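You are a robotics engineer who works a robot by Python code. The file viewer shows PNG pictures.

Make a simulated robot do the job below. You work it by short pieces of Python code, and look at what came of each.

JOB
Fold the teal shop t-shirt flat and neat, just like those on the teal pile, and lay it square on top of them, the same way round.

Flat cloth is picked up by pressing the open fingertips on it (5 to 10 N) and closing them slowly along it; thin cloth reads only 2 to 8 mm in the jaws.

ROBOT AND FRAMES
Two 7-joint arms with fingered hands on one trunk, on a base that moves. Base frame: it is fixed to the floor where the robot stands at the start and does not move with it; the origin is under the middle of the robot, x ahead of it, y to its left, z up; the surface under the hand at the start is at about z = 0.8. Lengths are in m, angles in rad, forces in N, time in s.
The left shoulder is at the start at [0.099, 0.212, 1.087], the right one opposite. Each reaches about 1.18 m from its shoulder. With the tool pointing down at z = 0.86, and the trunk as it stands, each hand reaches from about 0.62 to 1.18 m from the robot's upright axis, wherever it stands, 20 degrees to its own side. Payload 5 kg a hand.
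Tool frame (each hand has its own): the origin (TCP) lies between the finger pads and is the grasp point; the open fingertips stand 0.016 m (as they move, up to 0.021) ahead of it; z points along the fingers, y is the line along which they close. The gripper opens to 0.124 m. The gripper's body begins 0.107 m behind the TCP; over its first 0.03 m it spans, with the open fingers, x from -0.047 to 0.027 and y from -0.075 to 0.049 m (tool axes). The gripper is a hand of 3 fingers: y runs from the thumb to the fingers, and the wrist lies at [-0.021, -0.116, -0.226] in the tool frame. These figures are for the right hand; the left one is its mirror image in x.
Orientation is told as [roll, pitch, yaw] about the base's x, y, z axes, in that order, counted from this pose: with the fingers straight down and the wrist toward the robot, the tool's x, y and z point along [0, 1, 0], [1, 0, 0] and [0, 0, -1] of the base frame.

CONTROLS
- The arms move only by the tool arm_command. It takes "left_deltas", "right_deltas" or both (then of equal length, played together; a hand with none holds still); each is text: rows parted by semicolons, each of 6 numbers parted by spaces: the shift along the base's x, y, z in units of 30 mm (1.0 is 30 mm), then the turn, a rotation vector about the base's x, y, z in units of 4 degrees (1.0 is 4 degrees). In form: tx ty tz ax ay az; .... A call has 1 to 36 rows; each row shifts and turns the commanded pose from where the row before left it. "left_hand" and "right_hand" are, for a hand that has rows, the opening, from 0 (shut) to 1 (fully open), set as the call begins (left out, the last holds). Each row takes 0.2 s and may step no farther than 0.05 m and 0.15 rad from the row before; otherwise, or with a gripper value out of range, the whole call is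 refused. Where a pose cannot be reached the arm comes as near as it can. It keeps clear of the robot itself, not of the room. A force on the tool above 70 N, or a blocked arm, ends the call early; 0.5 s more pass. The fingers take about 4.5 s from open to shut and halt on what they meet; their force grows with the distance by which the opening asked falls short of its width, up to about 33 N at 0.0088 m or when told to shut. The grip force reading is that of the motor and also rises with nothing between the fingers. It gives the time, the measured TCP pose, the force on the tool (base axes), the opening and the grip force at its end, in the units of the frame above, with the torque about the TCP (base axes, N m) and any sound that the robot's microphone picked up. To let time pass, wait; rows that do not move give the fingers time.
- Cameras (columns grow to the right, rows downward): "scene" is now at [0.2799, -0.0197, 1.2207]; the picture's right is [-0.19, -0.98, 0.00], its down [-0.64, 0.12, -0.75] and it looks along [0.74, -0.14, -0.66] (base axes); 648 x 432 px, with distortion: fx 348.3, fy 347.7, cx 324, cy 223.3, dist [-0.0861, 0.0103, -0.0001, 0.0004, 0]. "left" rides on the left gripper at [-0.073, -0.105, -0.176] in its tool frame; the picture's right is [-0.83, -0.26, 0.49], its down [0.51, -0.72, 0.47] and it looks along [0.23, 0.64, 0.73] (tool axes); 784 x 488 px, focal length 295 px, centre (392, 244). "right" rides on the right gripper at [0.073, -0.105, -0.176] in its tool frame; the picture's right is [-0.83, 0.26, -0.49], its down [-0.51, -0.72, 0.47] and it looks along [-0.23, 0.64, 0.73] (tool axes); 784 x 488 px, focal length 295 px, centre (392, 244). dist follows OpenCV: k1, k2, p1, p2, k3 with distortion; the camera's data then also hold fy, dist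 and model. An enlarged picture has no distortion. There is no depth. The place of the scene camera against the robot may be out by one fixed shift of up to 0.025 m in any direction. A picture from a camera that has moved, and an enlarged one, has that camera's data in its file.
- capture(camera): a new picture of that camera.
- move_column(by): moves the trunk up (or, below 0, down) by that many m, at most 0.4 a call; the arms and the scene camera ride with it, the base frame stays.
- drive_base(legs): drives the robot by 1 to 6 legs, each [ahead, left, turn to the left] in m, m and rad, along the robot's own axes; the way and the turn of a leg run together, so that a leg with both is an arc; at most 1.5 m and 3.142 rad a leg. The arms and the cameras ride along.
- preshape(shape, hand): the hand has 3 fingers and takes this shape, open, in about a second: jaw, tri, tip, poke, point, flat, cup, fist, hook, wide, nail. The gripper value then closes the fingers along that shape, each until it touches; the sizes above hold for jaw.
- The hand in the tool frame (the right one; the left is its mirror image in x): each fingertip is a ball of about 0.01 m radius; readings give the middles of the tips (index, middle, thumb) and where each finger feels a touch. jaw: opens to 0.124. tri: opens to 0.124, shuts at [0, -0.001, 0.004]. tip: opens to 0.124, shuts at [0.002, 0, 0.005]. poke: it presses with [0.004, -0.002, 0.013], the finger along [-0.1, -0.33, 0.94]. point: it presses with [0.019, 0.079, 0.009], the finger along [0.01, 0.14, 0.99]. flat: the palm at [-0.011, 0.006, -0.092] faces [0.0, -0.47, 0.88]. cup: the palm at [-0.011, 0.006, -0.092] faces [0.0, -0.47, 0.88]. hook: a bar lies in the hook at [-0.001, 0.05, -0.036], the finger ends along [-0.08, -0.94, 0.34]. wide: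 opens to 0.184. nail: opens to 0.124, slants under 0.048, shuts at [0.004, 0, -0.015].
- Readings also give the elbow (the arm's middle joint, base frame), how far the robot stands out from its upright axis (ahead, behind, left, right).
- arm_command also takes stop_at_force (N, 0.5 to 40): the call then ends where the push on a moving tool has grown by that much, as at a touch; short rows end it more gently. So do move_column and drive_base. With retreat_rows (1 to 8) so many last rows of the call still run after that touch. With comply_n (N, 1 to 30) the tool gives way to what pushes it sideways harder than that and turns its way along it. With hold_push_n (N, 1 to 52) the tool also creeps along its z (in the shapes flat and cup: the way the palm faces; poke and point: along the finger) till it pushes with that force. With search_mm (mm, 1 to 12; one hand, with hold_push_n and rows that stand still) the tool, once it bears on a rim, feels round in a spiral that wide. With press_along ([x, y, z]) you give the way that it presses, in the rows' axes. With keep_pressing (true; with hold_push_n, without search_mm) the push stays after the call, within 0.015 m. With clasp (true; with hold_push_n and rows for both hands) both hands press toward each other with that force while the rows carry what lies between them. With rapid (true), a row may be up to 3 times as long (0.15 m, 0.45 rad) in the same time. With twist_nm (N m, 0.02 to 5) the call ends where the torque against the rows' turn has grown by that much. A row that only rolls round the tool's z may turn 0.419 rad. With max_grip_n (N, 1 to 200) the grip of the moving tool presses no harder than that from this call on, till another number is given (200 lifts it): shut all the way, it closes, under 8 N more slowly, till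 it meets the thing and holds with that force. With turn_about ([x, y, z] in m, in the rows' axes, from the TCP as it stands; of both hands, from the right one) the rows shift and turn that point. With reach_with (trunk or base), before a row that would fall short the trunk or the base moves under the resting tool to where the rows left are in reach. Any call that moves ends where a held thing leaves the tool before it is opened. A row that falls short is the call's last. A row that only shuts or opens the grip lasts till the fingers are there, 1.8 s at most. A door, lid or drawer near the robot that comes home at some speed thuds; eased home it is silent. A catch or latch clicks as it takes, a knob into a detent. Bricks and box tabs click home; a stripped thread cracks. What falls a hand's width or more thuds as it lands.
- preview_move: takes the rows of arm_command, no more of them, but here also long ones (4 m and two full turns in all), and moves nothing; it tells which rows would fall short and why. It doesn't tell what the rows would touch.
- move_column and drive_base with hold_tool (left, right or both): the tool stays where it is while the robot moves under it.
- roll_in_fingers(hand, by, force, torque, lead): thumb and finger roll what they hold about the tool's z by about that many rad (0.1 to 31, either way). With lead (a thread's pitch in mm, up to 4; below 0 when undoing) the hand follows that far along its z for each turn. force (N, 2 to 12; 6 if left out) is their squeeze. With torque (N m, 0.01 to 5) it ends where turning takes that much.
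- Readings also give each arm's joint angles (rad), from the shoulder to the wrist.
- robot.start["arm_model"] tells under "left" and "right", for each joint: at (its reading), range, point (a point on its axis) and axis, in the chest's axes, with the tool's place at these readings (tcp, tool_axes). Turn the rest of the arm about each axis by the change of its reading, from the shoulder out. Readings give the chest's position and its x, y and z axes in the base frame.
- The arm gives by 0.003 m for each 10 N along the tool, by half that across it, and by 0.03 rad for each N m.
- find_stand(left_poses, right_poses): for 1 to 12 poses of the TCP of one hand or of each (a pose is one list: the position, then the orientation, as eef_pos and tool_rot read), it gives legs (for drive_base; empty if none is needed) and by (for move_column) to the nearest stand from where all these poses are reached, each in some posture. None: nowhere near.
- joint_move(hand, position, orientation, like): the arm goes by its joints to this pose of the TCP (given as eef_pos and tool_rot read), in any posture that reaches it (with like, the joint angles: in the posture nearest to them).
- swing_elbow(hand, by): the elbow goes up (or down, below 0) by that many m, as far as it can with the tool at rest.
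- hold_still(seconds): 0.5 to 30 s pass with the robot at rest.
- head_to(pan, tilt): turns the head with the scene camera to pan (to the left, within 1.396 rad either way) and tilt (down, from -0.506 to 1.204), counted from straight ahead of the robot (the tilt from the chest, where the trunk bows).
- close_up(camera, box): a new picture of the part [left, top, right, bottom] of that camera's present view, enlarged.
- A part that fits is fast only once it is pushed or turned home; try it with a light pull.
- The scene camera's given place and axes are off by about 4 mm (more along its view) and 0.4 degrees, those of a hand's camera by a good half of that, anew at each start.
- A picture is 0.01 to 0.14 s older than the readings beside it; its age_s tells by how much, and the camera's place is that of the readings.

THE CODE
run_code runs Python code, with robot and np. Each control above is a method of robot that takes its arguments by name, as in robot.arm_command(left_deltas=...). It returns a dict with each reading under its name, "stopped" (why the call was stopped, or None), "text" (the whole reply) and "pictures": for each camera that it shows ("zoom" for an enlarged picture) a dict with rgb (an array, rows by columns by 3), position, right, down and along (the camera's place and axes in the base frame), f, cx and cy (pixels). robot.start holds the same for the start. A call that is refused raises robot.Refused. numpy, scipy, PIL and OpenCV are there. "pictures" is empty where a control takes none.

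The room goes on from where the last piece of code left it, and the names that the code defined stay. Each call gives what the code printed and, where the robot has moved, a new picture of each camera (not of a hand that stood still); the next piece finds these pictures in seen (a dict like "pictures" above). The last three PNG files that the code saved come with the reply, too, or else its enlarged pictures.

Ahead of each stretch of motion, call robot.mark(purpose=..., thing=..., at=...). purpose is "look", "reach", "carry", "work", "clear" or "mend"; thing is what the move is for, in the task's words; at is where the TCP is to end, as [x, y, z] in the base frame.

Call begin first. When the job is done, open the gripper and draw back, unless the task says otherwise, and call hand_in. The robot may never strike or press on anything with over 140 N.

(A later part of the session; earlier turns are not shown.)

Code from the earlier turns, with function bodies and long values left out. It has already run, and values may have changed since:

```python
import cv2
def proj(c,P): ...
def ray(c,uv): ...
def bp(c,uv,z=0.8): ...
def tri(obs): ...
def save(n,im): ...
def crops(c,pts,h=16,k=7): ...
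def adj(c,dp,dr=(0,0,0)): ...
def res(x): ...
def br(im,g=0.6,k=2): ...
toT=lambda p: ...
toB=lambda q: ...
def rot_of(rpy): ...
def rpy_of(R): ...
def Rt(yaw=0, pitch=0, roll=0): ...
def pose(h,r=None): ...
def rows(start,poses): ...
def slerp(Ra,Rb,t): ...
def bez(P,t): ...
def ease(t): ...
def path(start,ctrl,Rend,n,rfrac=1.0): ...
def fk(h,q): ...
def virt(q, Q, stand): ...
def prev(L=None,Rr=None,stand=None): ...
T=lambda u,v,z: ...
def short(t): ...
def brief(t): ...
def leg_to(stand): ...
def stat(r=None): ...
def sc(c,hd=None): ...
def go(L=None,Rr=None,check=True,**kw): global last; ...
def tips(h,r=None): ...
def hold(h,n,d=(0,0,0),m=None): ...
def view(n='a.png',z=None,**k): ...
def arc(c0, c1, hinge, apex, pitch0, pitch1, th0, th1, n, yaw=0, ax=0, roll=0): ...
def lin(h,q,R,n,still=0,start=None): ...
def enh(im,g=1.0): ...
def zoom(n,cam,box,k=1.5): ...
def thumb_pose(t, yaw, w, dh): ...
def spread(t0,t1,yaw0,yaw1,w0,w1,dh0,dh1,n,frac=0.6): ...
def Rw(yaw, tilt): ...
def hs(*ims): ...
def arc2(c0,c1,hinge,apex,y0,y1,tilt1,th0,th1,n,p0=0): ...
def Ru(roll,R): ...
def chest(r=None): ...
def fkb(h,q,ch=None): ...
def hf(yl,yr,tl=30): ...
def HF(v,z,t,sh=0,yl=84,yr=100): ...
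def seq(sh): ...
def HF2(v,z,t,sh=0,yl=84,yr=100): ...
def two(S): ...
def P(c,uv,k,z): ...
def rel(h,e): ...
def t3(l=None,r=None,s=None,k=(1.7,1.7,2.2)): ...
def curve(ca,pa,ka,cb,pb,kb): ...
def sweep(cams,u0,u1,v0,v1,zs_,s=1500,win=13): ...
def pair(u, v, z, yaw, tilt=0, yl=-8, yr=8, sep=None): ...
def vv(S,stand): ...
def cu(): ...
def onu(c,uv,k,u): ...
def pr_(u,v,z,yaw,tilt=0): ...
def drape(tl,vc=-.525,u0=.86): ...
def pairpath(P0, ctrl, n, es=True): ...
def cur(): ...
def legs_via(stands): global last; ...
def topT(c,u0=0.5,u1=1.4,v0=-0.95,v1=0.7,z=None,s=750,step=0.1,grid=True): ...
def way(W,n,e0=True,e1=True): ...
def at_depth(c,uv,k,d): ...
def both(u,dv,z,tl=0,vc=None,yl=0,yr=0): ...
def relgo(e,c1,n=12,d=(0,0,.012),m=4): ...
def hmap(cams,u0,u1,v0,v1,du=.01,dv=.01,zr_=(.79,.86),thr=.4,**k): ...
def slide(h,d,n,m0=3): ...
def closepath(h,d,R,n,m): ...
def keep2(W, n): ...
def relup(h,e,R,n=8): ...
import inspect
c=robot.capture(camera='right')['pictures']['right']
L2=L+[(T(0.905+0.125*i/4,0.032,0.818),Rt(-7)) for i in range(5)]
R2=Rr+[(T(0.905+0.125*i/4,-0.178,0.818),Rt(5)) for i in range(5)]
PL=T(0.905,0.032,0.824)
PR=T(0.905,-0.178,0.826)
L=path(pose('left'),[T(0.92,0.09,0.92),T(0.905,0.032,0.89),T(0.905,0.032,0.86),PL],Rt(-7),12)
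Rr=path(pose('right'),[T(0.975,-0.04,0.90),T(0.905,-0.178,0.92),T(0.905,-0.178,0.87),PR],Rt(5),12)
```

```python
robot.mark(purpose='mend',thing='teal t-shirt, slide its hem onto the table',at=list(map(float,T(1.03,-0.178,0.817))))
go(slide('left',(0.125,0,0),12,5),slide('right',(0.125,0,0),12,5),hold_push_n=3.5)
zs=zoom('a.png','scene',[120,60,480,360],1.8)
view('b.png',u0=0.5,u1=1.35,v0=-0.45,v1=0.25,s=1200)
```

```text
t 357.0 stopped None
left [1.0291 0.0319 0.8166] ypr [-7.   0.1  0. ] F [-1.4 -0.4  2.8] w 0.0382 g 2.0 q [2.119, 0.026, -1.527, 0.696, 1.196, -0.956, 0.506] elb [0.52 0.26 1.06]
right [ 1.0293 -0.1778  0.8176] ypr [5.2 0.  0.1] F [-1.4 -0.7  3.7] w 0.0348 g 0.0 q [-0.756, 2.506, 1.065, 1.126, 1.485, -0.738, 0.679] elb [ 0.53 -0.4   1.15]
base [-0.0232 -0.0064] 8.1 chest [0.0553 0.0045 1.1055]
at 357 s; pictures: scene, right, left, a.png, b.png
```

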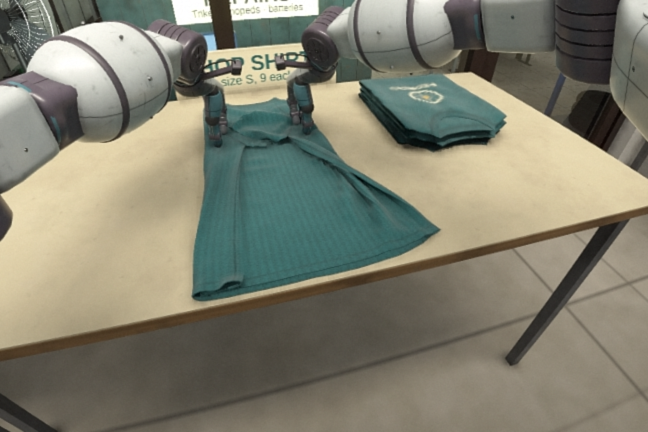

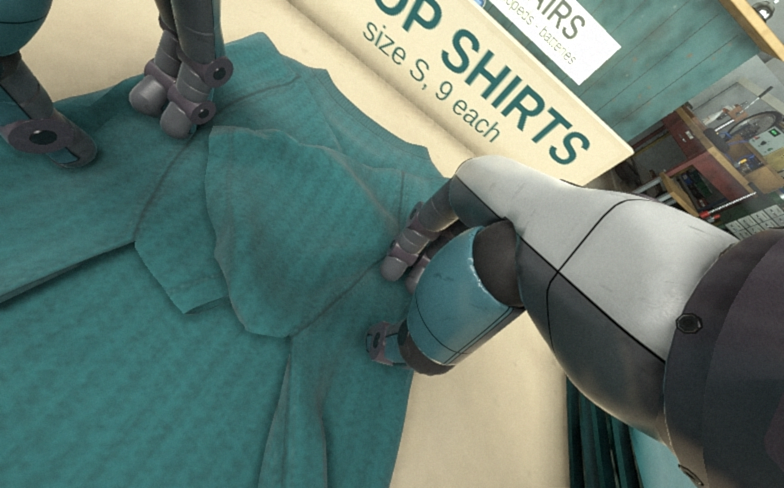

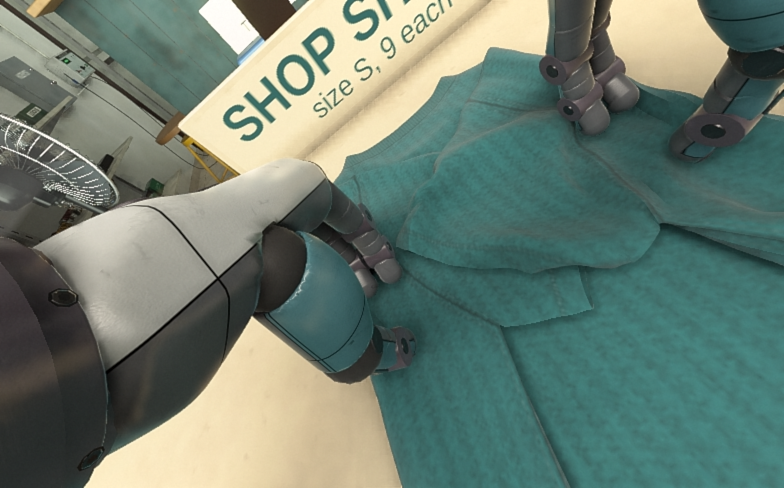

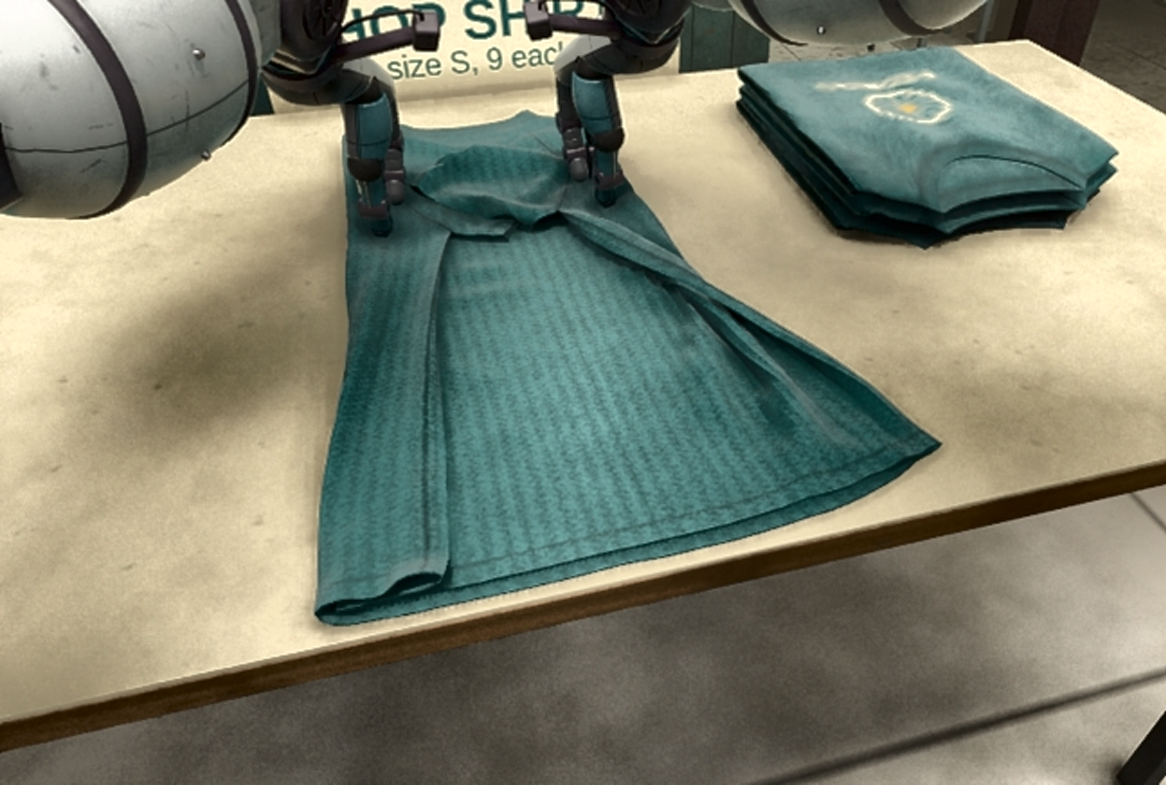

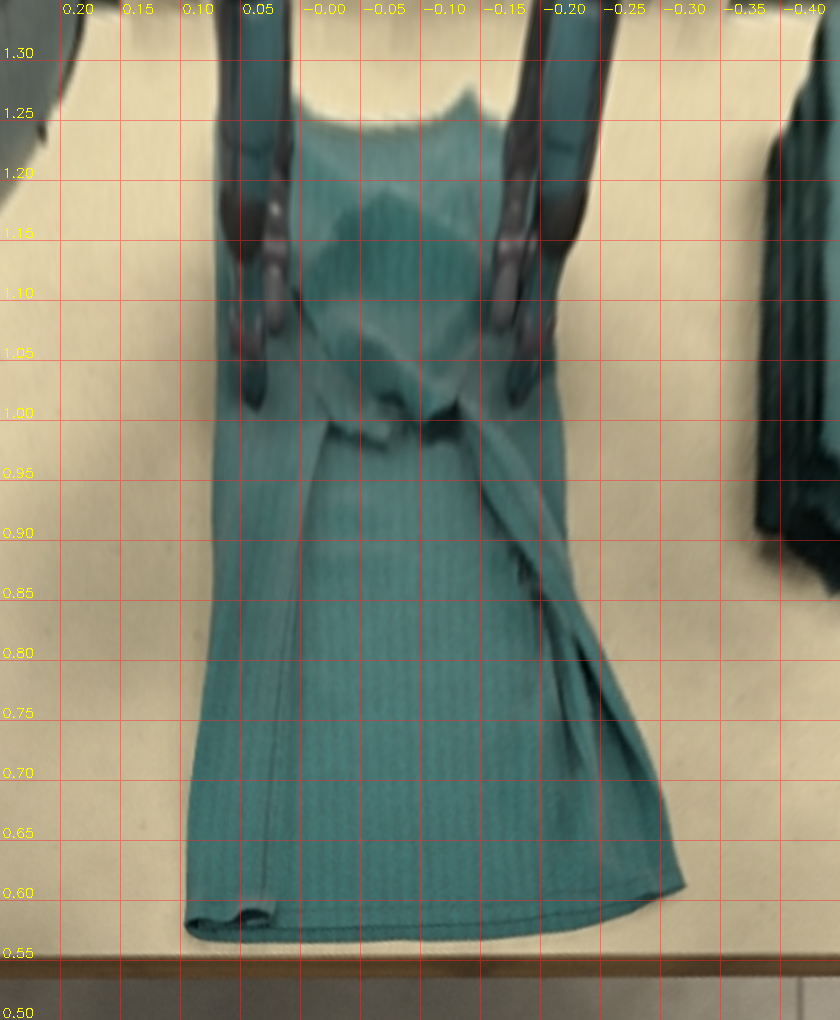

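```python
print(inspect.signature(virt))
for st in [None,(-0.07,-0.006,8)]:
    print('stand',st)
    for yaw in (45,60,75,90):
        S=[(T(0.95,-0.2,0.90),Rt(10)),(T(0.75,-0.28,0.90),Rt(yaw*0.7)),(T(0.635,-0.305,0.82),Rt(yaw)),(T(0.62,-0.22,0.90),Rt(yaw)),(T(0.60,-0.13,0.83),Rt(yaw))]
        print(' R',yaw,brief(prev(None,S,st)))
    for yaw in (-45,-60,-75,-90):
        S=[(T(0.95,0.05,0.90),Rt(-10)),(T(0.75,0.08,0.90),Rt(yaw*0.7)),(T(0.61,0.04,0.82),Rt(yaw)),(T(0.61,-0.02,0.84),Rt(yaw))]
        print(' L',yaw,brief(prev(S,None,st)))
```

```text
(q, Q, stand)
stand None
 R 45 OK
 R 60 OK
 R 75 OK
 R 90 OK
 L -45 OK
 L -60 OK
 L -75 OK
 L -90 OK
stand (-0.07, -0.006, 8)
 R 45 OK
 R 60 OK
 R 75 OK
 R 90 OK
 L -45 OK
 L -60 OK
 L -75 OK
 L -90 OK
at 357 s; pictures: scene
```

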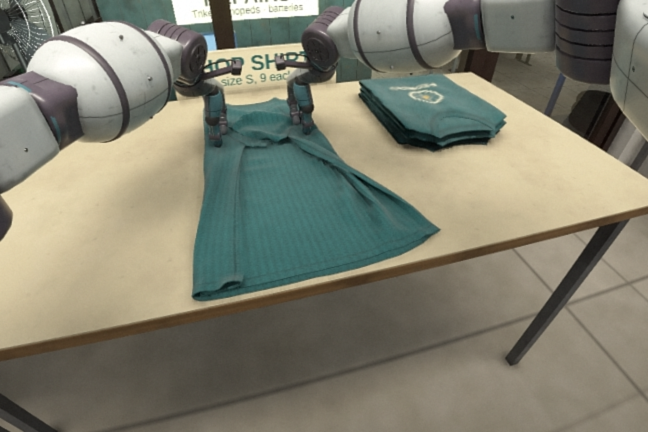

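```python
robot.mark(purpose='reach',thing='hem corners of the teal t-shirt',at=list(map(float,T(0.635,-0.305,0.865))))
L=path(pose('left'),[T(1.03,0.035,0.90),T(0.85,0.07,0.93),T(0.63,0.06,0.92),T(0.61,0.045,0.865)],Rt(-88),22)
Rr=path(pose('right'),[T(1.03,-0.18,0.90),T(0.85,-0.22,0.94),T(0.65,-0.30,0.93),T(0.635,-0.305,0.865)],Rt(92),22)
go(L,Rr,right_hand=0.03/0.124)
zs=zoom('a.png','scene',[160,170,480,340],1.6)
zl=robot.capture(camera='left')['pictures']['left'];save('b.png',cv2.resize(enh(zl['rgb']),None,fx=1.6,fy=1.6,interpolation=cv2.INTER_CUBIC))
zr=robot.capture(camera='right')['pictures']['right'];save('c.png',cv2.resize(enh(zr['rgb']),None,fx=1.6,fy=1.6,interpolation=cv2.INTER_CUBIC))
print(tips('left'),tips('right'))
```

```text
t 358.2 stopped stopped in row 4 (left hand): the held thing left the tool; the commanded pose is now the measured one
left [1.0187 0.0351 0.8465] ypr [-15.6  -0.1   0.4] F [-0.6 -0.2 -0.6] w 0.0348 g 0.0 q [2.133, 0.079, -1.475, 0.77, 1.257, -0.97, 0.335] elb [0.52 0.29 1.07]
right [ 1.0177 -0.181   0.8478] ypr [14.  -0.3 -0.2] F [-0.3 -0.2 -0.2] w 0.0278 g 0.0 q [-0.733, 2.456, 1.112, 1.162, 1.581, -0.738, 0.447] elb [ 0.52 -0.42  1.16]
base [-0.0232 -0.0064] 8.1 chest [0.0559 0.0044 1.1053]
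  > stopped in row 4 (left hand): the held thing left the tool; the commanded pose is now the measured one
[[1.0416 0.0192 0.8413]
 [1.0498 0.0419 0.8415]
 [0.9923 0.0424 0.8431]] [[ 1.039  -0.166   0.8422]
 [ 1.0456 -0.1901  0.8431]
 [ 0.9935 -0.1869  0.8441]]
at 358 s; pictures: scene, right, left, a.png, b.png, c.png
```

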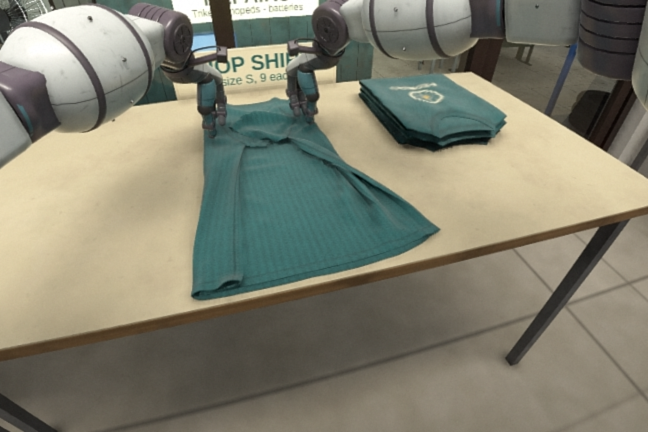

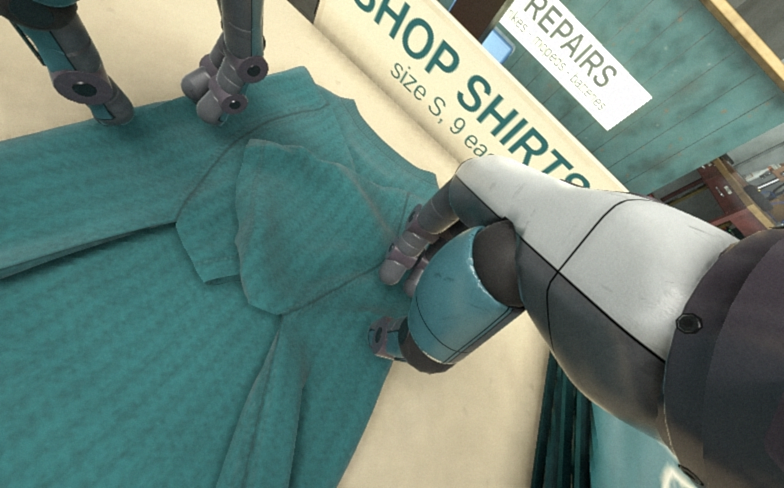

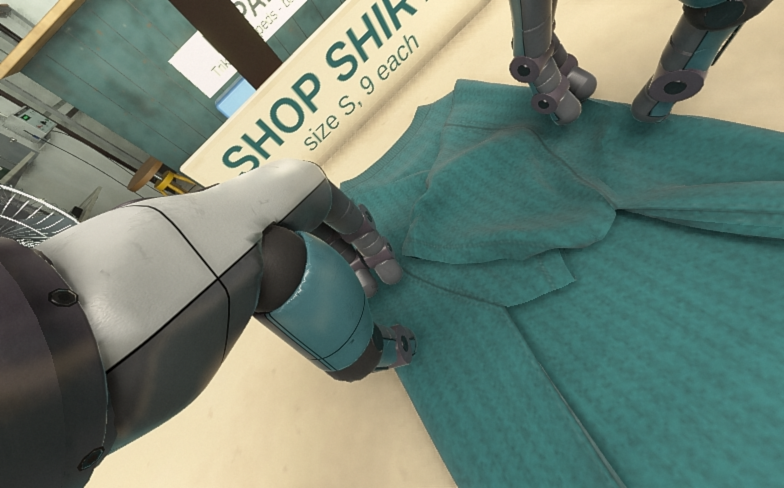

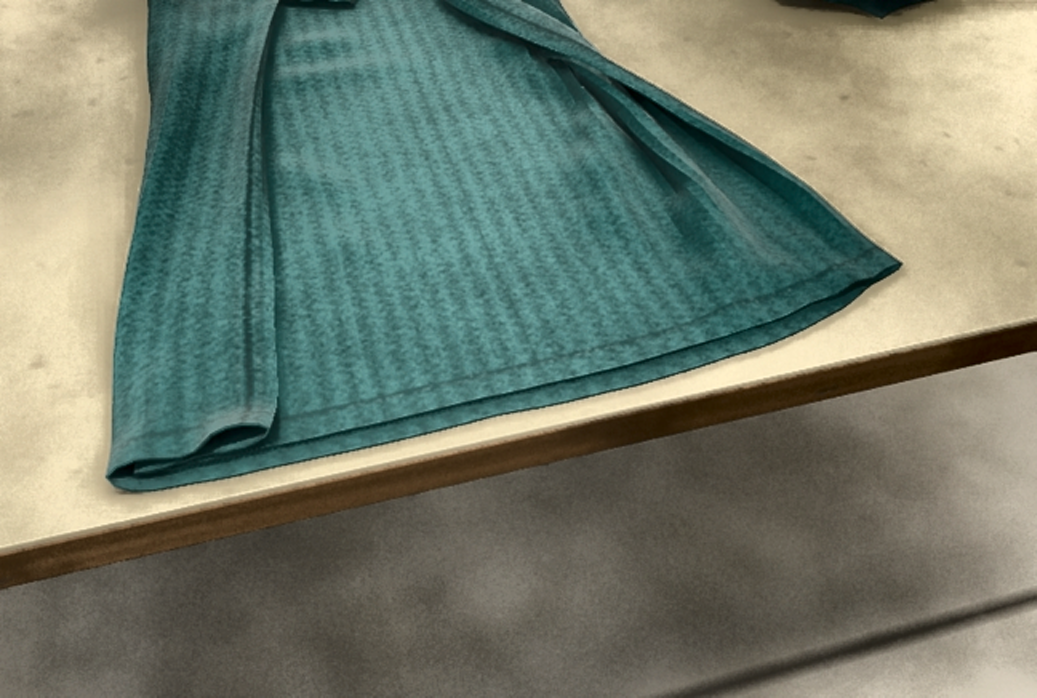

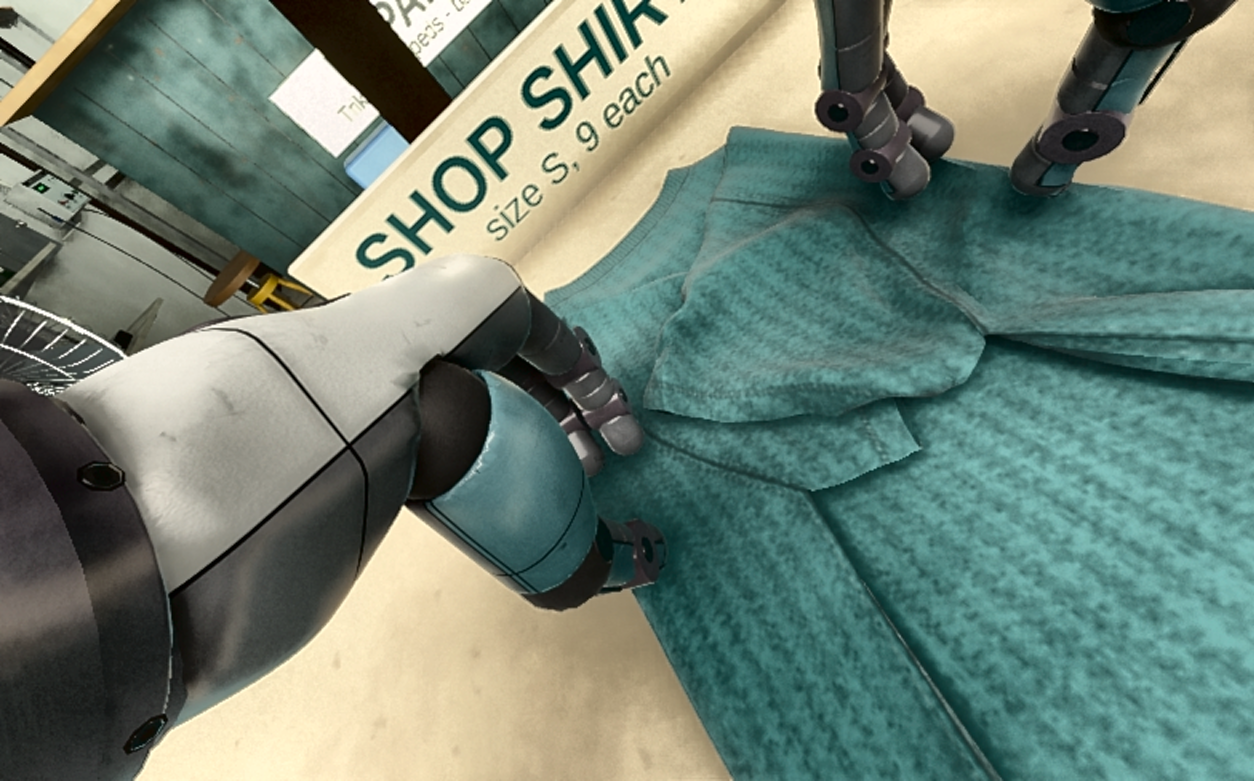

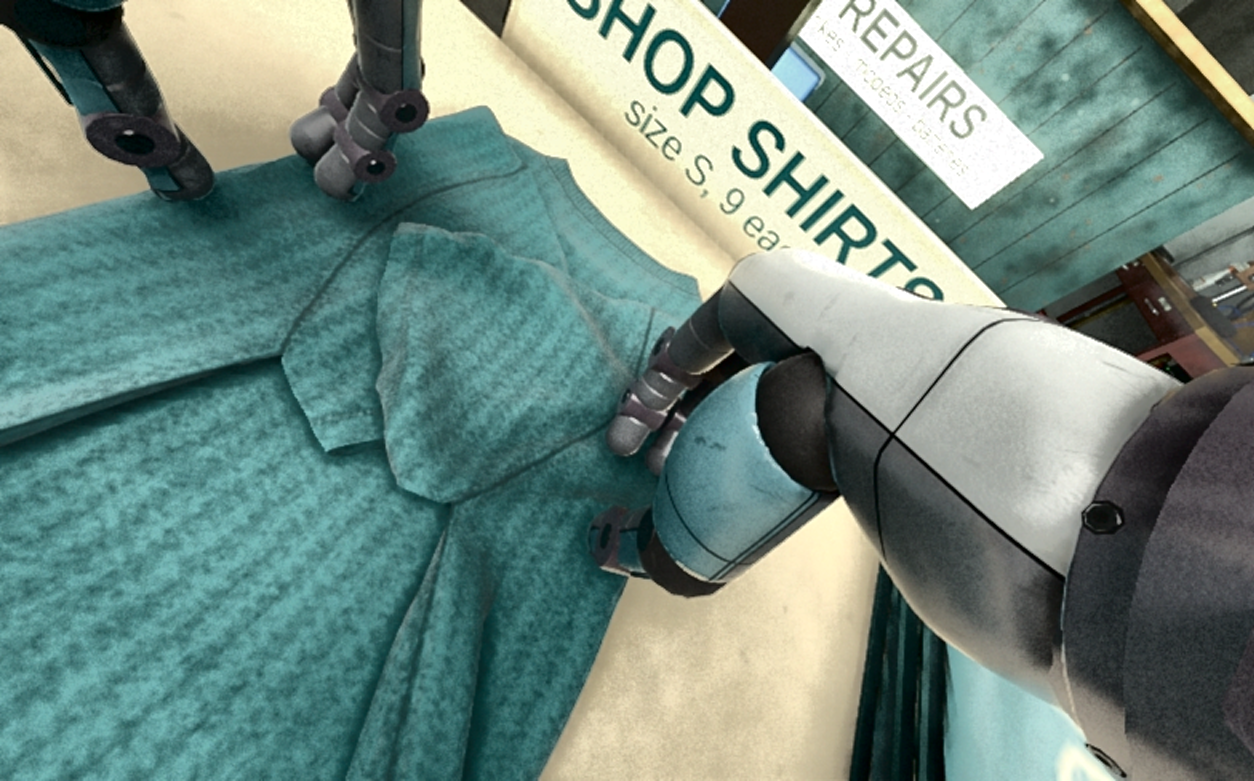

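```python
L=path(pose('left'),[T(1.0,0.04,0.90),T(0.85,0.07,0.93),T(0.63,0.06,0.92),T(0.61,0.045,0.865)],Rt(-88),20)
Rr=path(pose('right'),[T(1.0,-0.185,0.90),T(0.85,-0.22,0.94),T(0.65,-0.30,0.93),T(0.635,-0.305,0.865)],Rt(92),20)
go(L,Rr)
zs=zoom('a.png','scene',[160,170,480,340],1.6)
zl=robot.capture(camera='left')['pictures']['left'];save('b.png',cv2.resize(enh(zl['rgb']),None,fx=1.6,fy=1.6,interpolation=cv2.INTER_CUBIC))
zr=robot.capture(camera='right')['pictures']['right'];save('c.png',cv2.resize(enh(zr['rgb']),None,fx=1.6,fy=1.6,interpolation=cv2.INTER_CUBIC))
print(tips('left'),tips('right'))
```

```text
t 362.9 stopped None
left [0.6104 0.0447 0.8643] ypr [-88.   -0.2  -0.3] F [-0.3 -0.2 -0.6] w 0.035 g 0.0 q [1.995, 0.654, -1.307, 1.922, 1.747, -1.169, -0.469] elb [0.4  0.53 1.01]
right [ 0.6352 -0.305   0.8643] ypr [91.9  0.1 -0.2] F [-0.2 -0.2  0.1] w 0.03 g 0.0 q [-0.691, 1.738, 1.3, 1.894, 2.164, -1.196, -1.1] elb [ 0.28 -0.65  1.1 ]
base [-0.0233 -0.0063] 8.1 chest [0.058  0.0048 1.0981]
[[0.6032 0.0168 0.8599]
 [0.6262 0.0171 0.8591]
 [0.6093 0.0721 0.8609]] [[ 0.626  -0.28    0.8595]
 [ 0.6499 -0.2796  0.8594]
 [ 0.6358 -0.3315  0.8613]]
at 363 s; pictures: scene, right, left, a.png, b.png, c.png
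```

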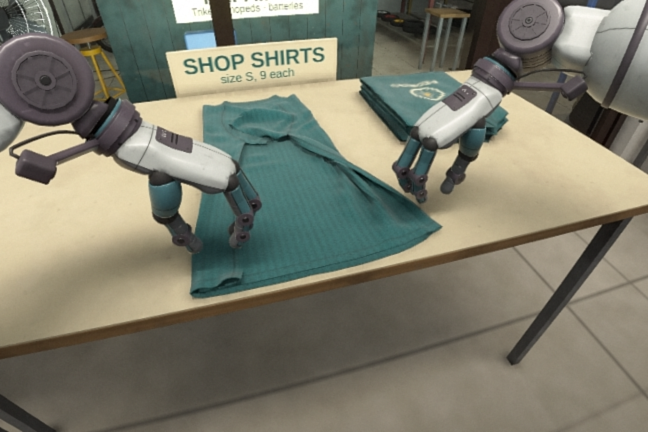

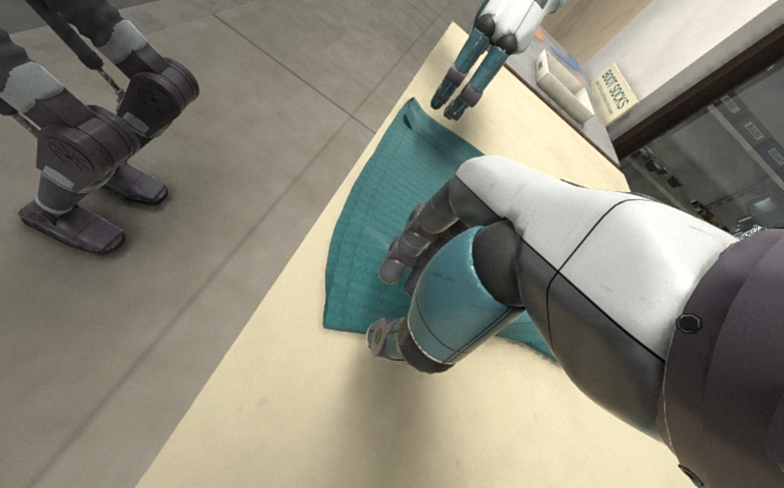

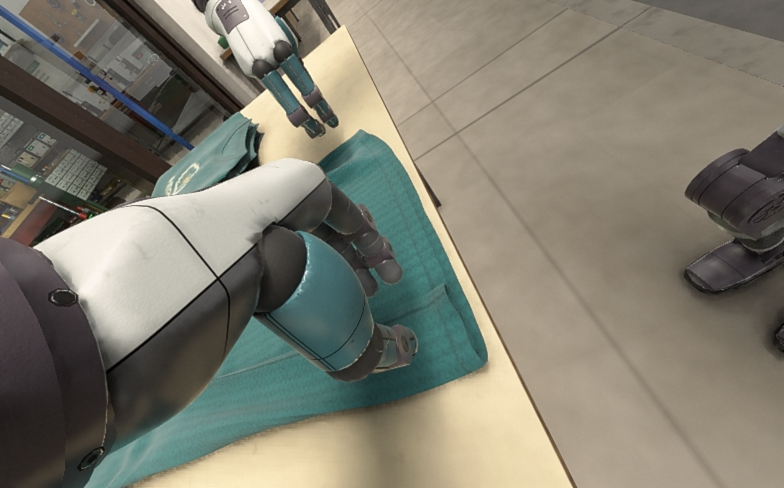

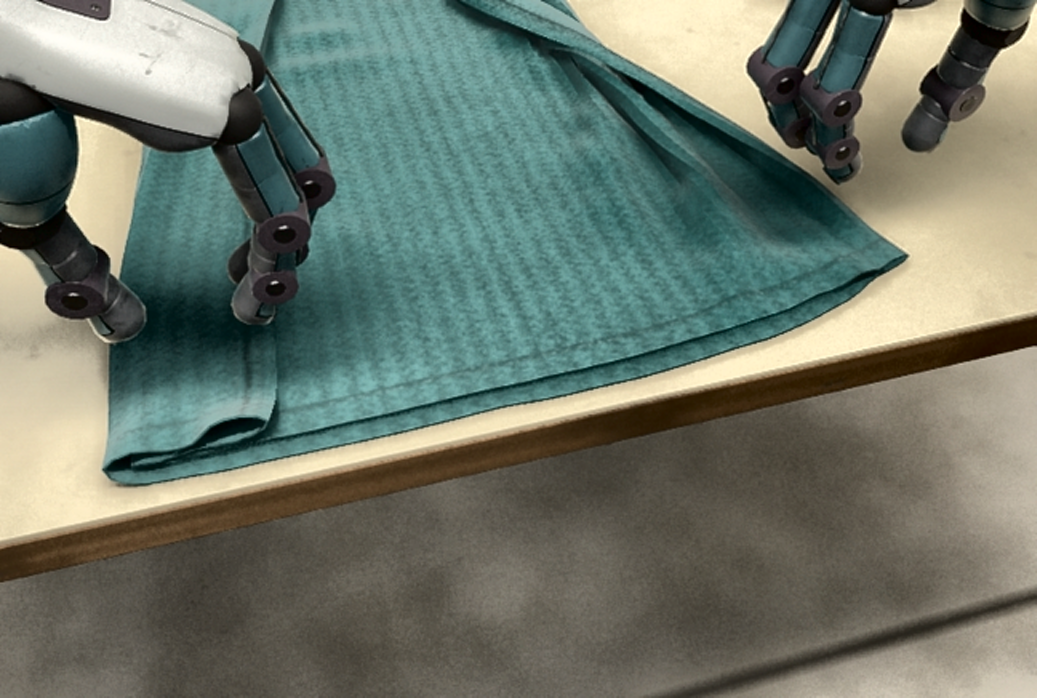

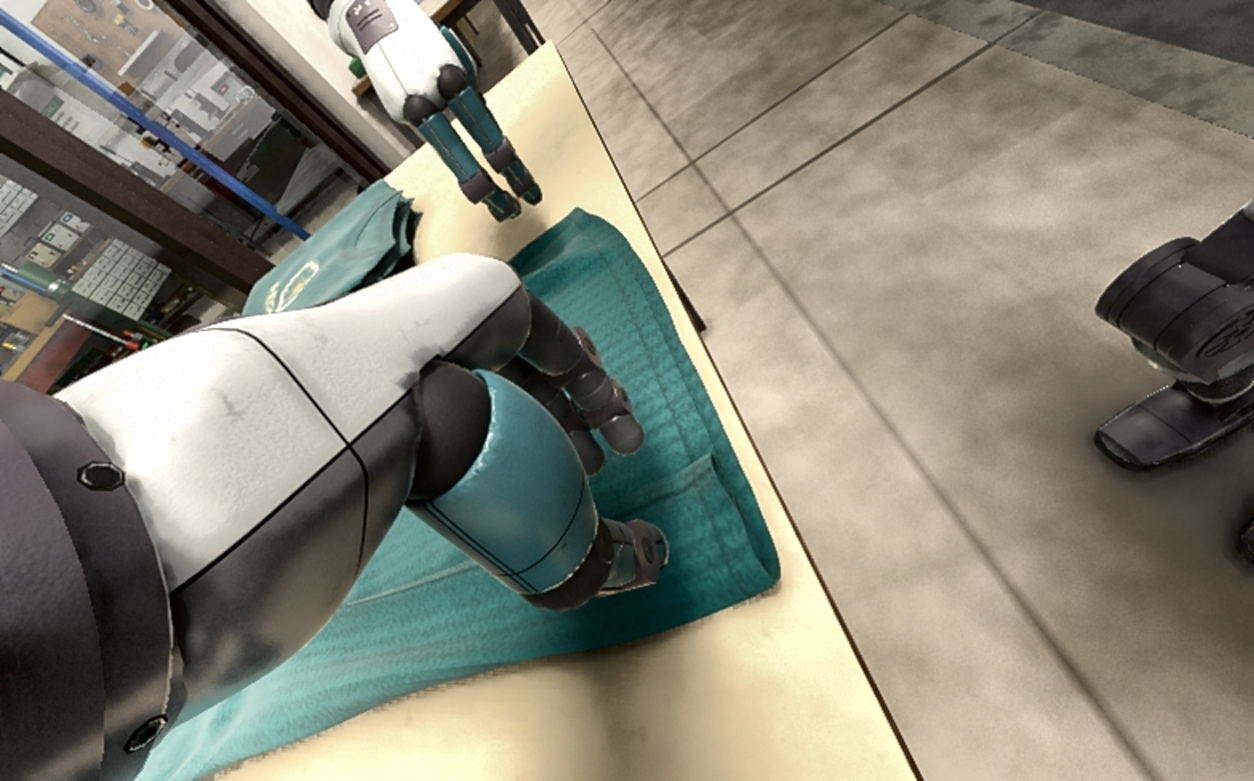

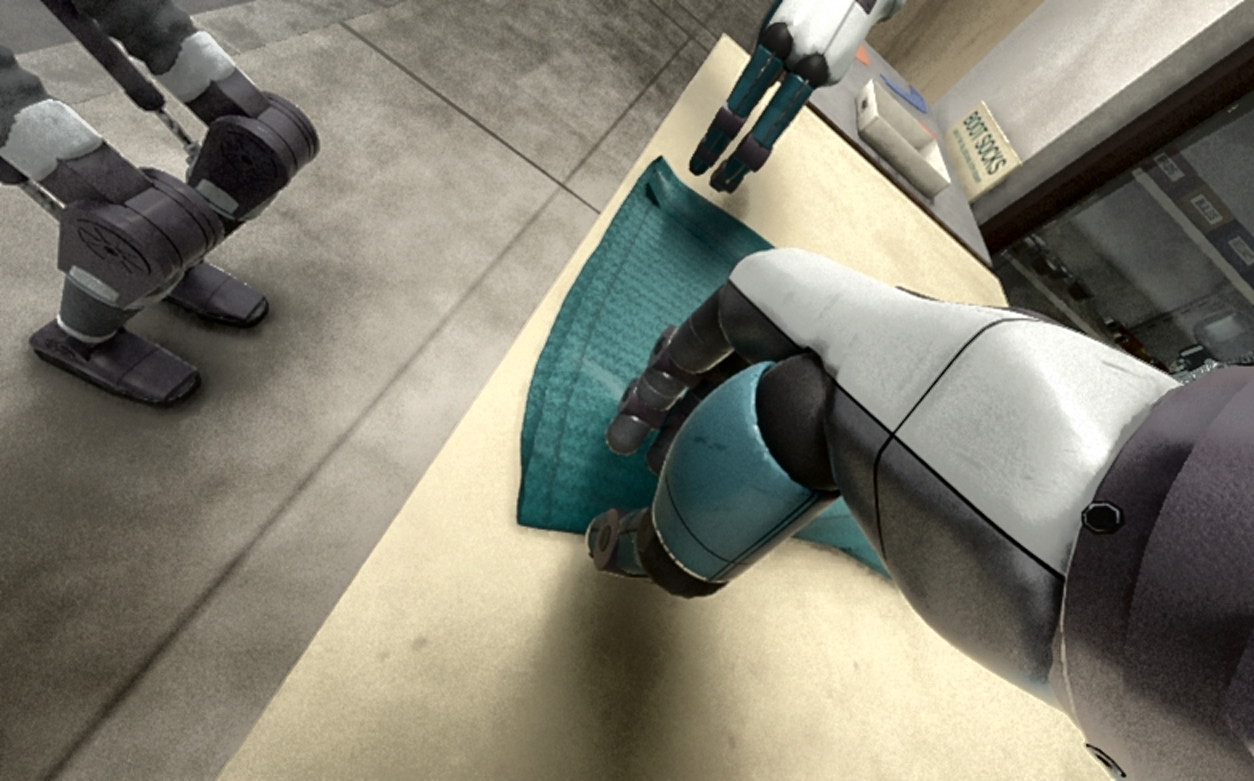

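```python
K=(1.6,1.6,1.6)
print('R corner',t3(r=(518,523),s=(907,257),k=K), t3(l=(578,208),r=(518,523),k=K))
print('L flap corner',t3(l=(713,455),s=(268,420),k=K), t3(l=(713,455),r=(655,205),k=K))
print('L fold at hem',t3(l=(778,582),s=(104,470),k=K))
for z in (0.80,0.81,0.82):
    print(z,'R seam',P(zr,(518,523),1.6,z),P(zr,(585,531),1.6,z),P(zr,(800,540),1.6,z),P(zr,(890,575),1.6,z))
    print(z,'L seam',P(zl,(713,455),1.6,z),P(zl,(605,492),1.6,z),P(zl,(470,565),1.6,z),P(zl,(345,603),1.6,z))
    print(z,'L fold',P(zl,(778,585),1.6,z),P(zl,(600,648),1.6,z),P(zl,(400,700),1.6,z),P(zl,(220,778),1.6,z))
print('scene L seam',[P(zs,p,1.6,0.81) for p in[(275,415),(277,370),(273,330)]])
save('a.png',np.hstack([topT(zl,0.52,0.85,-0.1,0.15,z=0.808,s=2200,step=0.02),topT(zr,0.52,0.85,-0.38,-0.13,z=0.808,s=2200,step=0.02)]))
```

```text
R corner (array([ 0.6077, -0.3181,  0.7995]), array([0.0004, 0.0004])) (array([ 0.6096, -0.3169,  0.7962]), array([0.0016, 0.0016]))
L flap corner (array([0.5766, 0.0219, 0.8131]), array([0.001, 0.001])) (array([0.584 , 0.0153, 0.8033]), array([0.0049, 0.0049]))
L fold at hem (array([0.5721, 0.0926, 0.8084]), array([0.0016, 0.0016]))
0.8 R seam [ 0.6073 -0.3186  0.8   ] [ 0.643  -0.3046  0.8   ] [ 0.7987 -0.2307  0.8   ] [ 0.8938 -0.2127  0.8   ]
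0.8 L seam [0.5797 0.0138 0.8   ] [0.652  0.0031 0.8   ] [0.764  0.0059 0.8   ] [ 0.8921 -0.0143  0.8   ]
0.8 L fold [0.575  0.0903 0.8   ] [0.6752 0.0862 0.8   ] [0.8238 0.0697 0.8   ] [1.0055 0.0696 0.8   ]
0.81 R seam [ 0.6055 -0.3225  0.81  ] [ 0.6397 -0.3091  0.81  ] [ 0.7889 -0.2383  0.81  ] [ 0.8801 -0.221   0.81  ]
0.81 L seam [0.5778 0.0193 0.81  ] [0.6472 0.0091 0.81  ] [0.7545 0.0118 0.81  ] [ 0.8773 -0.0076  0.81  ]
0.81 L fold [0.5734 0.0927 0.81  ] [0.6694 0.0887 0.81  ] [0.8118 0.073  0.81  ] [0.9859 0.0729 0.81  ]
0.82 R seam [ 0.6038 -0.3264  0.82  ] [ 0.6365 -0.3136  0.82  ] [ 0.7791 -0.2458  0.82  ] [ 0.8664 -0.2293  0.82  ]
0.82 L seam [0.576  0.0249 0.82  ] [0.6423 0.0151 0.82  ] [0.745  0.0177 0.82  ] [ 0.8624 -0.0009  0.82  ]
0.82 L fold [0.5717 0.0951 0.82  ] [0.6636 0.0913 0.82  ] [0.7998 0.0762 0.82  ] [0.9663 0.0761 0.82  ]
scene L seam [array([0.5803, 0.0195, 0.81  ]), array([0.6073, 0.0158, 0.81  ]), array([0.6339, 0.015 , 0.81  ])]
at 363 s; pictures: a.png
```

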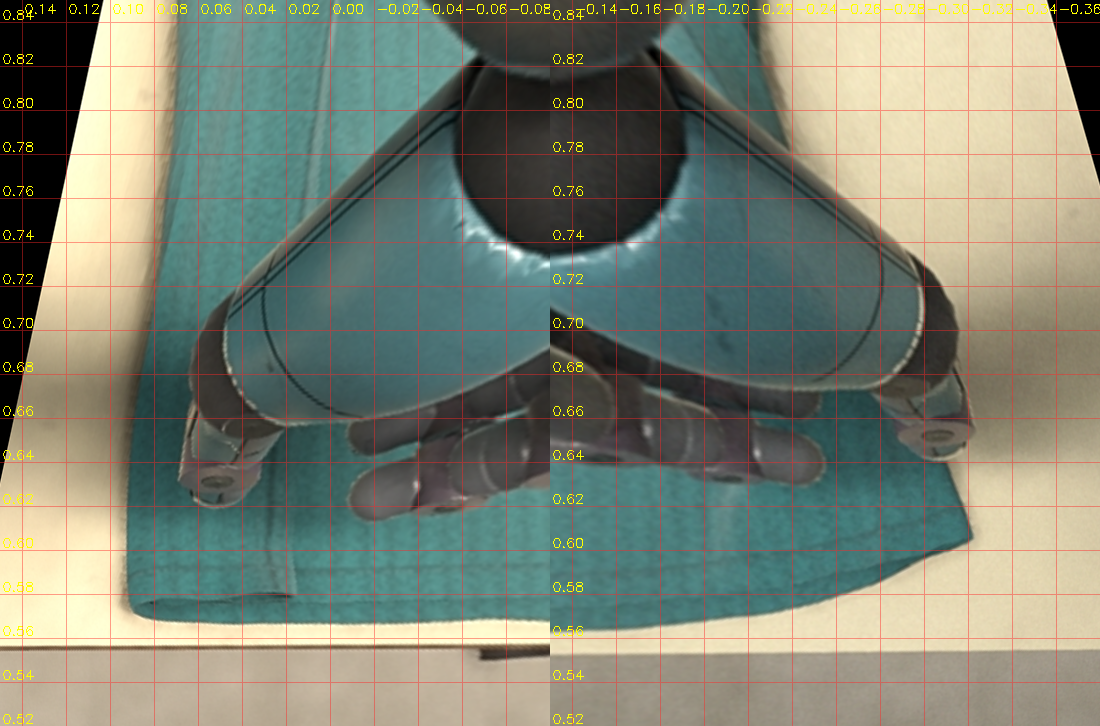

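```python
S=np.array([0.629,-0.311]);yw=102;n=np.array([np.cos(np.radians(yw)),np.sin(np.radians(yw))])
cR=S+0.010*n;print(cR)
robot.mark(purpose='reach',thing='hem corners of the teal t-shirt',at=list(map(float,T(*cR,0.817))))
L=path(pose('left'),[T(0.604,0.032,0.85),T(0.604,0.0315,0.823)],Rt(-92,-5),7)
Rr=path(pose('right'),[T(*cR,0.85),T(*cR,0.818)],Rt(yw,-1.5),7)
go(L,Rr,right_hand=0.025/0.124)
print(tips('left'),tips('right'))
zl=zoom('b.png','left',[280,180,540,420],1.2)
zr=zoom('c.png','right',[260,180,520,420],1.2)
zs=zoom('a.png','scene',[160,170,480,340],1.6)
```

```text
[ 0.6269 -0.3012]
t 364.8 stopped None
left [0.6041 0.032  0.8229] ypr [-92.2  -4.5   0.2] F [-0.4  0.1 -0.2] w 0.035 g 0.1 q [1.908, 0.656, -1.311, 1.913, 1.765, -1.1, -0.602] elb [0.39 0.53 0.98]
right [ 0.6279 -0.3011  0.818 ] ypr [102.3  -1.5   0. ] F [ 0.  -0.4  0. ] w 0.0252 g 0.0 q [-0.754, 1.778, 1.258, 1.852, 2.229, -1.213, -1.332] elb [ 0.3  -0.64  1.1 ]
base [-0.0232 -0.0064] 8.1 chest [0.058  0.0045 1.0986]
[[0.5949 0.0044 0.8205]
 [0.6179 0.003  0.82  ]
 [0.605  0.059  0.8175]] [[ 0.6144 -0.2809  0.8125]
 [ 0.6373 -0.2755  0.8131]
 [ 0.6326 -0.323   0.8145]]
at 365 s; pictures: scene, right, left, b.png, c.png, a.png
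```

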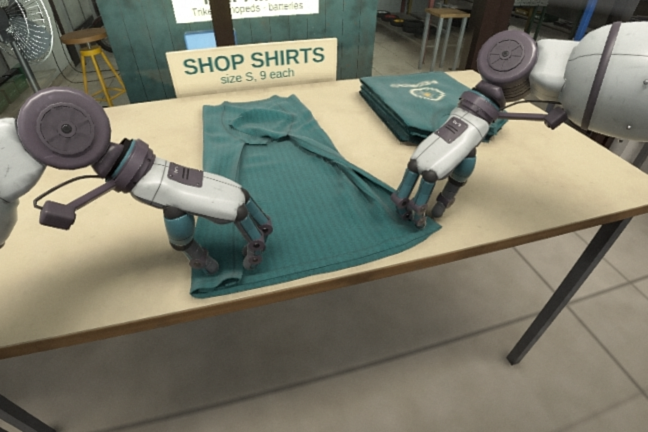

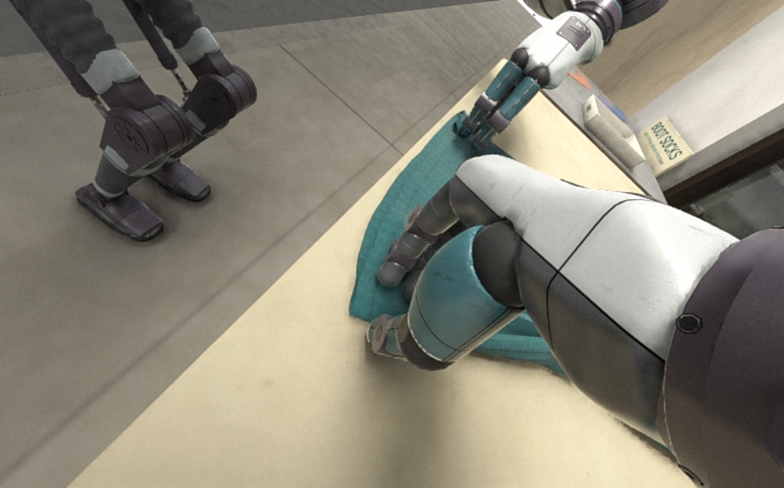

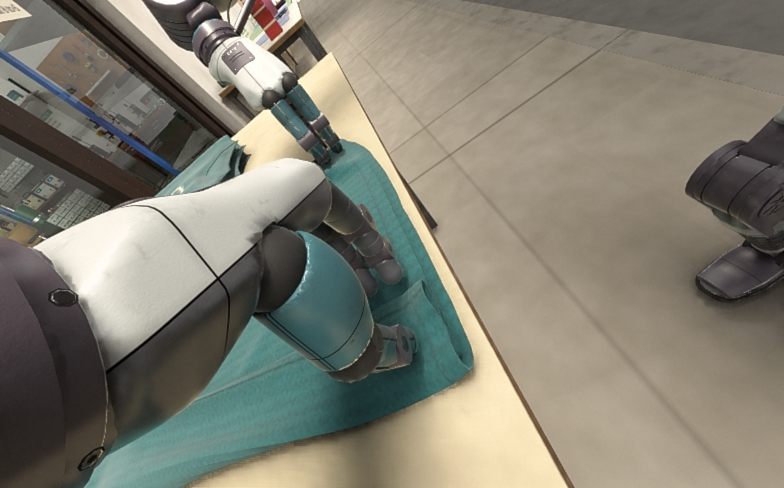

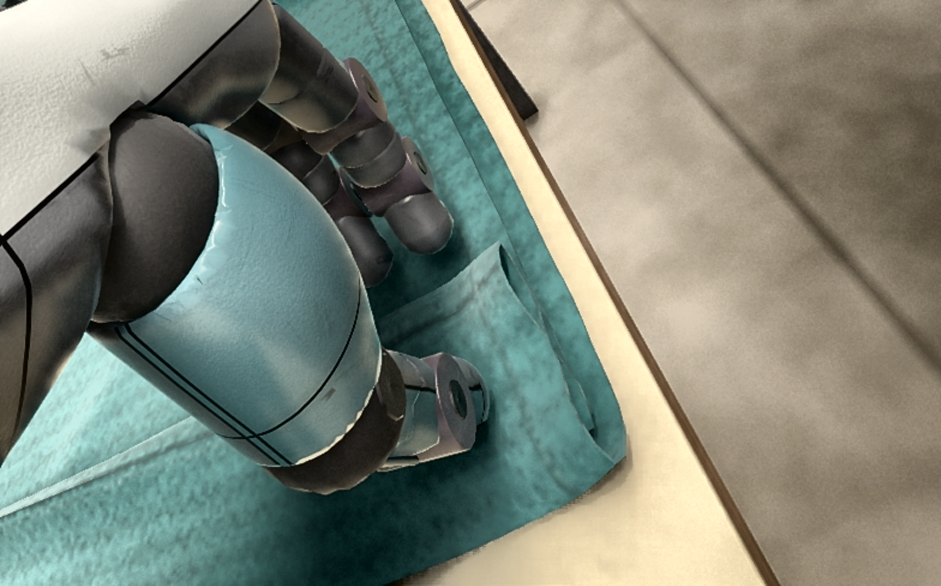

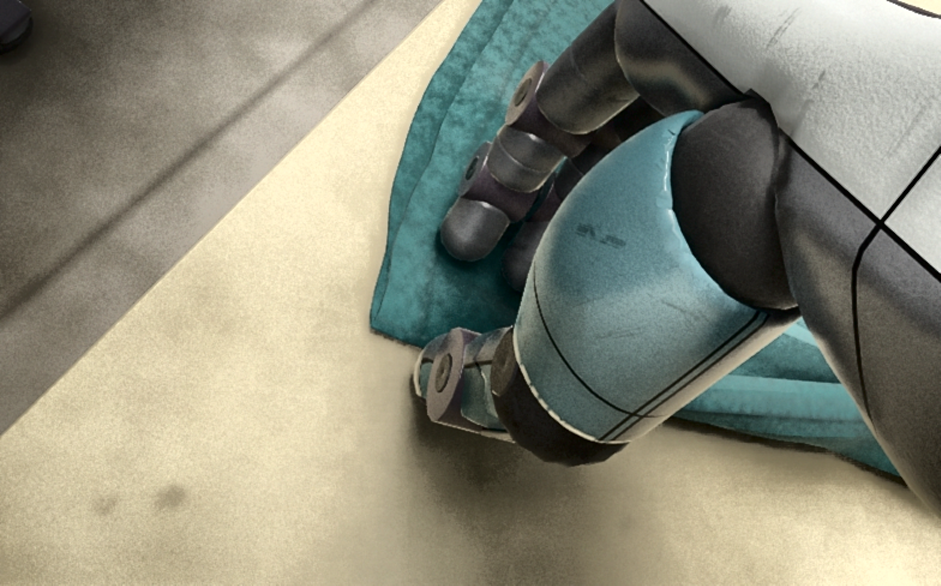

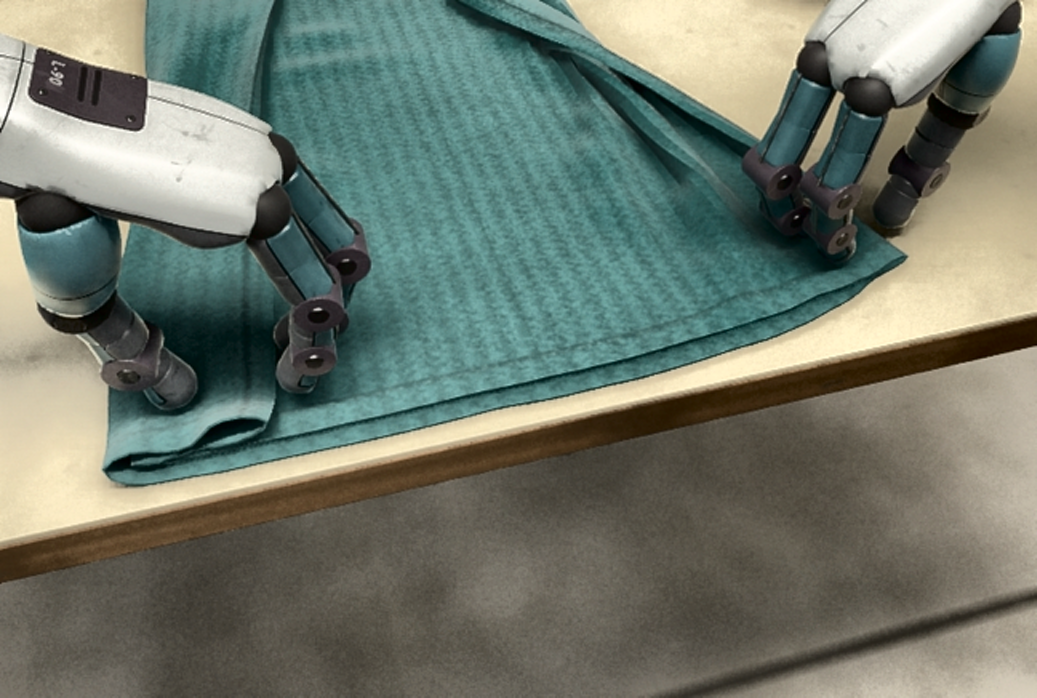

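```python
go(hold('left',5),hold('right',5),hold_push_n=2.4)
print(tips('left'),tips('right'))
go(closepath('left',(0,0.017,0),Rt(-92,-3),10,6),left_hand=0,hold_push_n=2.4)
go(Rr=hold('right',3),hold_push_n=6)
go(Rr=hold('right',8),right_hand=0,hold_push_n=6)
zl=zoom('b.png','left',[280,180,540,420],1.2)
zr=zoom('c.png','right',[260,180,520,420],1.2)
zs=zoom('a.png','scene',[160,170,480,340],1.6)
```

```text
t 366.4 stopped None
left [0.6034 0.0315 0.8183] ypr [-92.2  -4.5   0.2] F [ 0.1 -0.4  1.3] w 0.0365 g 0.2 q [1.902, 0.654, -1.312, 1.913, 1.756, -1.096, -0.604] elb [0.39 0.53 0.98]
right [ 0.6277 -0.301   0.8157] ypr [102.3  -1.4   0. ] F [ 0.1 -0.8  4.2] w 0.0252 g 0.1 q [-0.756, 1.778, 1.255, 1.85, 2.227, -1.21, -1.333] elb [ 0.3  -0.64  1.1 ]
base [-0.0232 -0.0064] 8.1 chest [0.0576 0.0048 1.0986]
  > right_touch: [-, -, [0.0048, -0.0279, 0.0163]]
[[0.5943 0.004  0.8159]
 [0.6172 0.0025 0.8154]
 [0.6048 0.0595 0.8133]] [[ 0.6142 -0.2809  0.8101]
 [ 0.6379 -0.2767  0.8114]
 [ 0.6329 -0.3244  0.813 ]]
t 368.9 stopped None
left [0.6039 0.0484 0.8169] ypr [-92.1  -3.3  -0.2] F [-0.6 -0.6  0.9] w 0.0 g 32.4 q [1.902, 0.675, -1.309, 1.911, 1.766, -1.122, -0.618] elb [0.38 0.54 0.98]
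right [ 0.6275 -0.3009  0.8157] ypr [102.2  -1.4   0.1] F [-0.2 -0.5  3.3] w 0.025 g 0.0 q [-0.756, 1.778, 1.255, 1.852, 2.225, -1.21, -1.332] elb [ 0.3  -0.64  1.1 ]
base [-0.0232 -0.0064] 8.1 chest [0.0577 0.0047 1.0986]
  > right_touch: [-, -, [0.0048, -0.0269, 0.0166]]
t 369.9 stopped None
left [0.6036 0.0485 0.8168] ypr [-92.1  -3.3  -0.1] F [ 0.3 -0.4  1.3] w 0.0 g 32.7 q [1.902, 0.675, -1.309, 1.913, 1.765, -1.122, -0.618] elb [0.38 0.54 0.98]
right [ 0.627  -0.3004  0.8154] ypr [102.3  -1.4   0. ] F [-0.2  0.   3.5] w 0.0269 g 0.0 q [-0.756, 1.778, 1.253, 1.852, 2.225, -1.208, -1.332] elb [ 0.3  -0.64  1.1 ]
base [-0.0232 -0.0064] 8.1 chest [0.0576 0.0048 1.0986]
  > right_touch: [-, -, [0.0059, -0.029, 0.0155]]
t 373.3 stopped None
left [0.6034 0.0484 0.817 ] ypr [-92.1  -3.3  -0.1] F [ 0.5 -0.4  1.2] w 0.0 g 32.6 q [1.902, 0.675, -1.309, 1.913, 1.765, -1.122, -0.618] elb [0.38 0.54 0.98]
right [ 0.6269 -0.3006  0.8157] ypr [102.3  -1.5   0.1] F [-1.7 -0.5  6.3] w 0.0 g 33.1 q [-0.754, 1.78, 1.251, 1.852, 2.227, -1.21, -1.333] elb [ 0.3  -0.64  1.1 ]
base [-0.0232 -0.0064] 8.1 chest [0.0573 0.0047 1.0986]
  > right_touch: [-, -, [0.0022, -0.009, 0.0101]]
at 373 s; pictures: scene, right, left, b.png, c.png, a.png
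```

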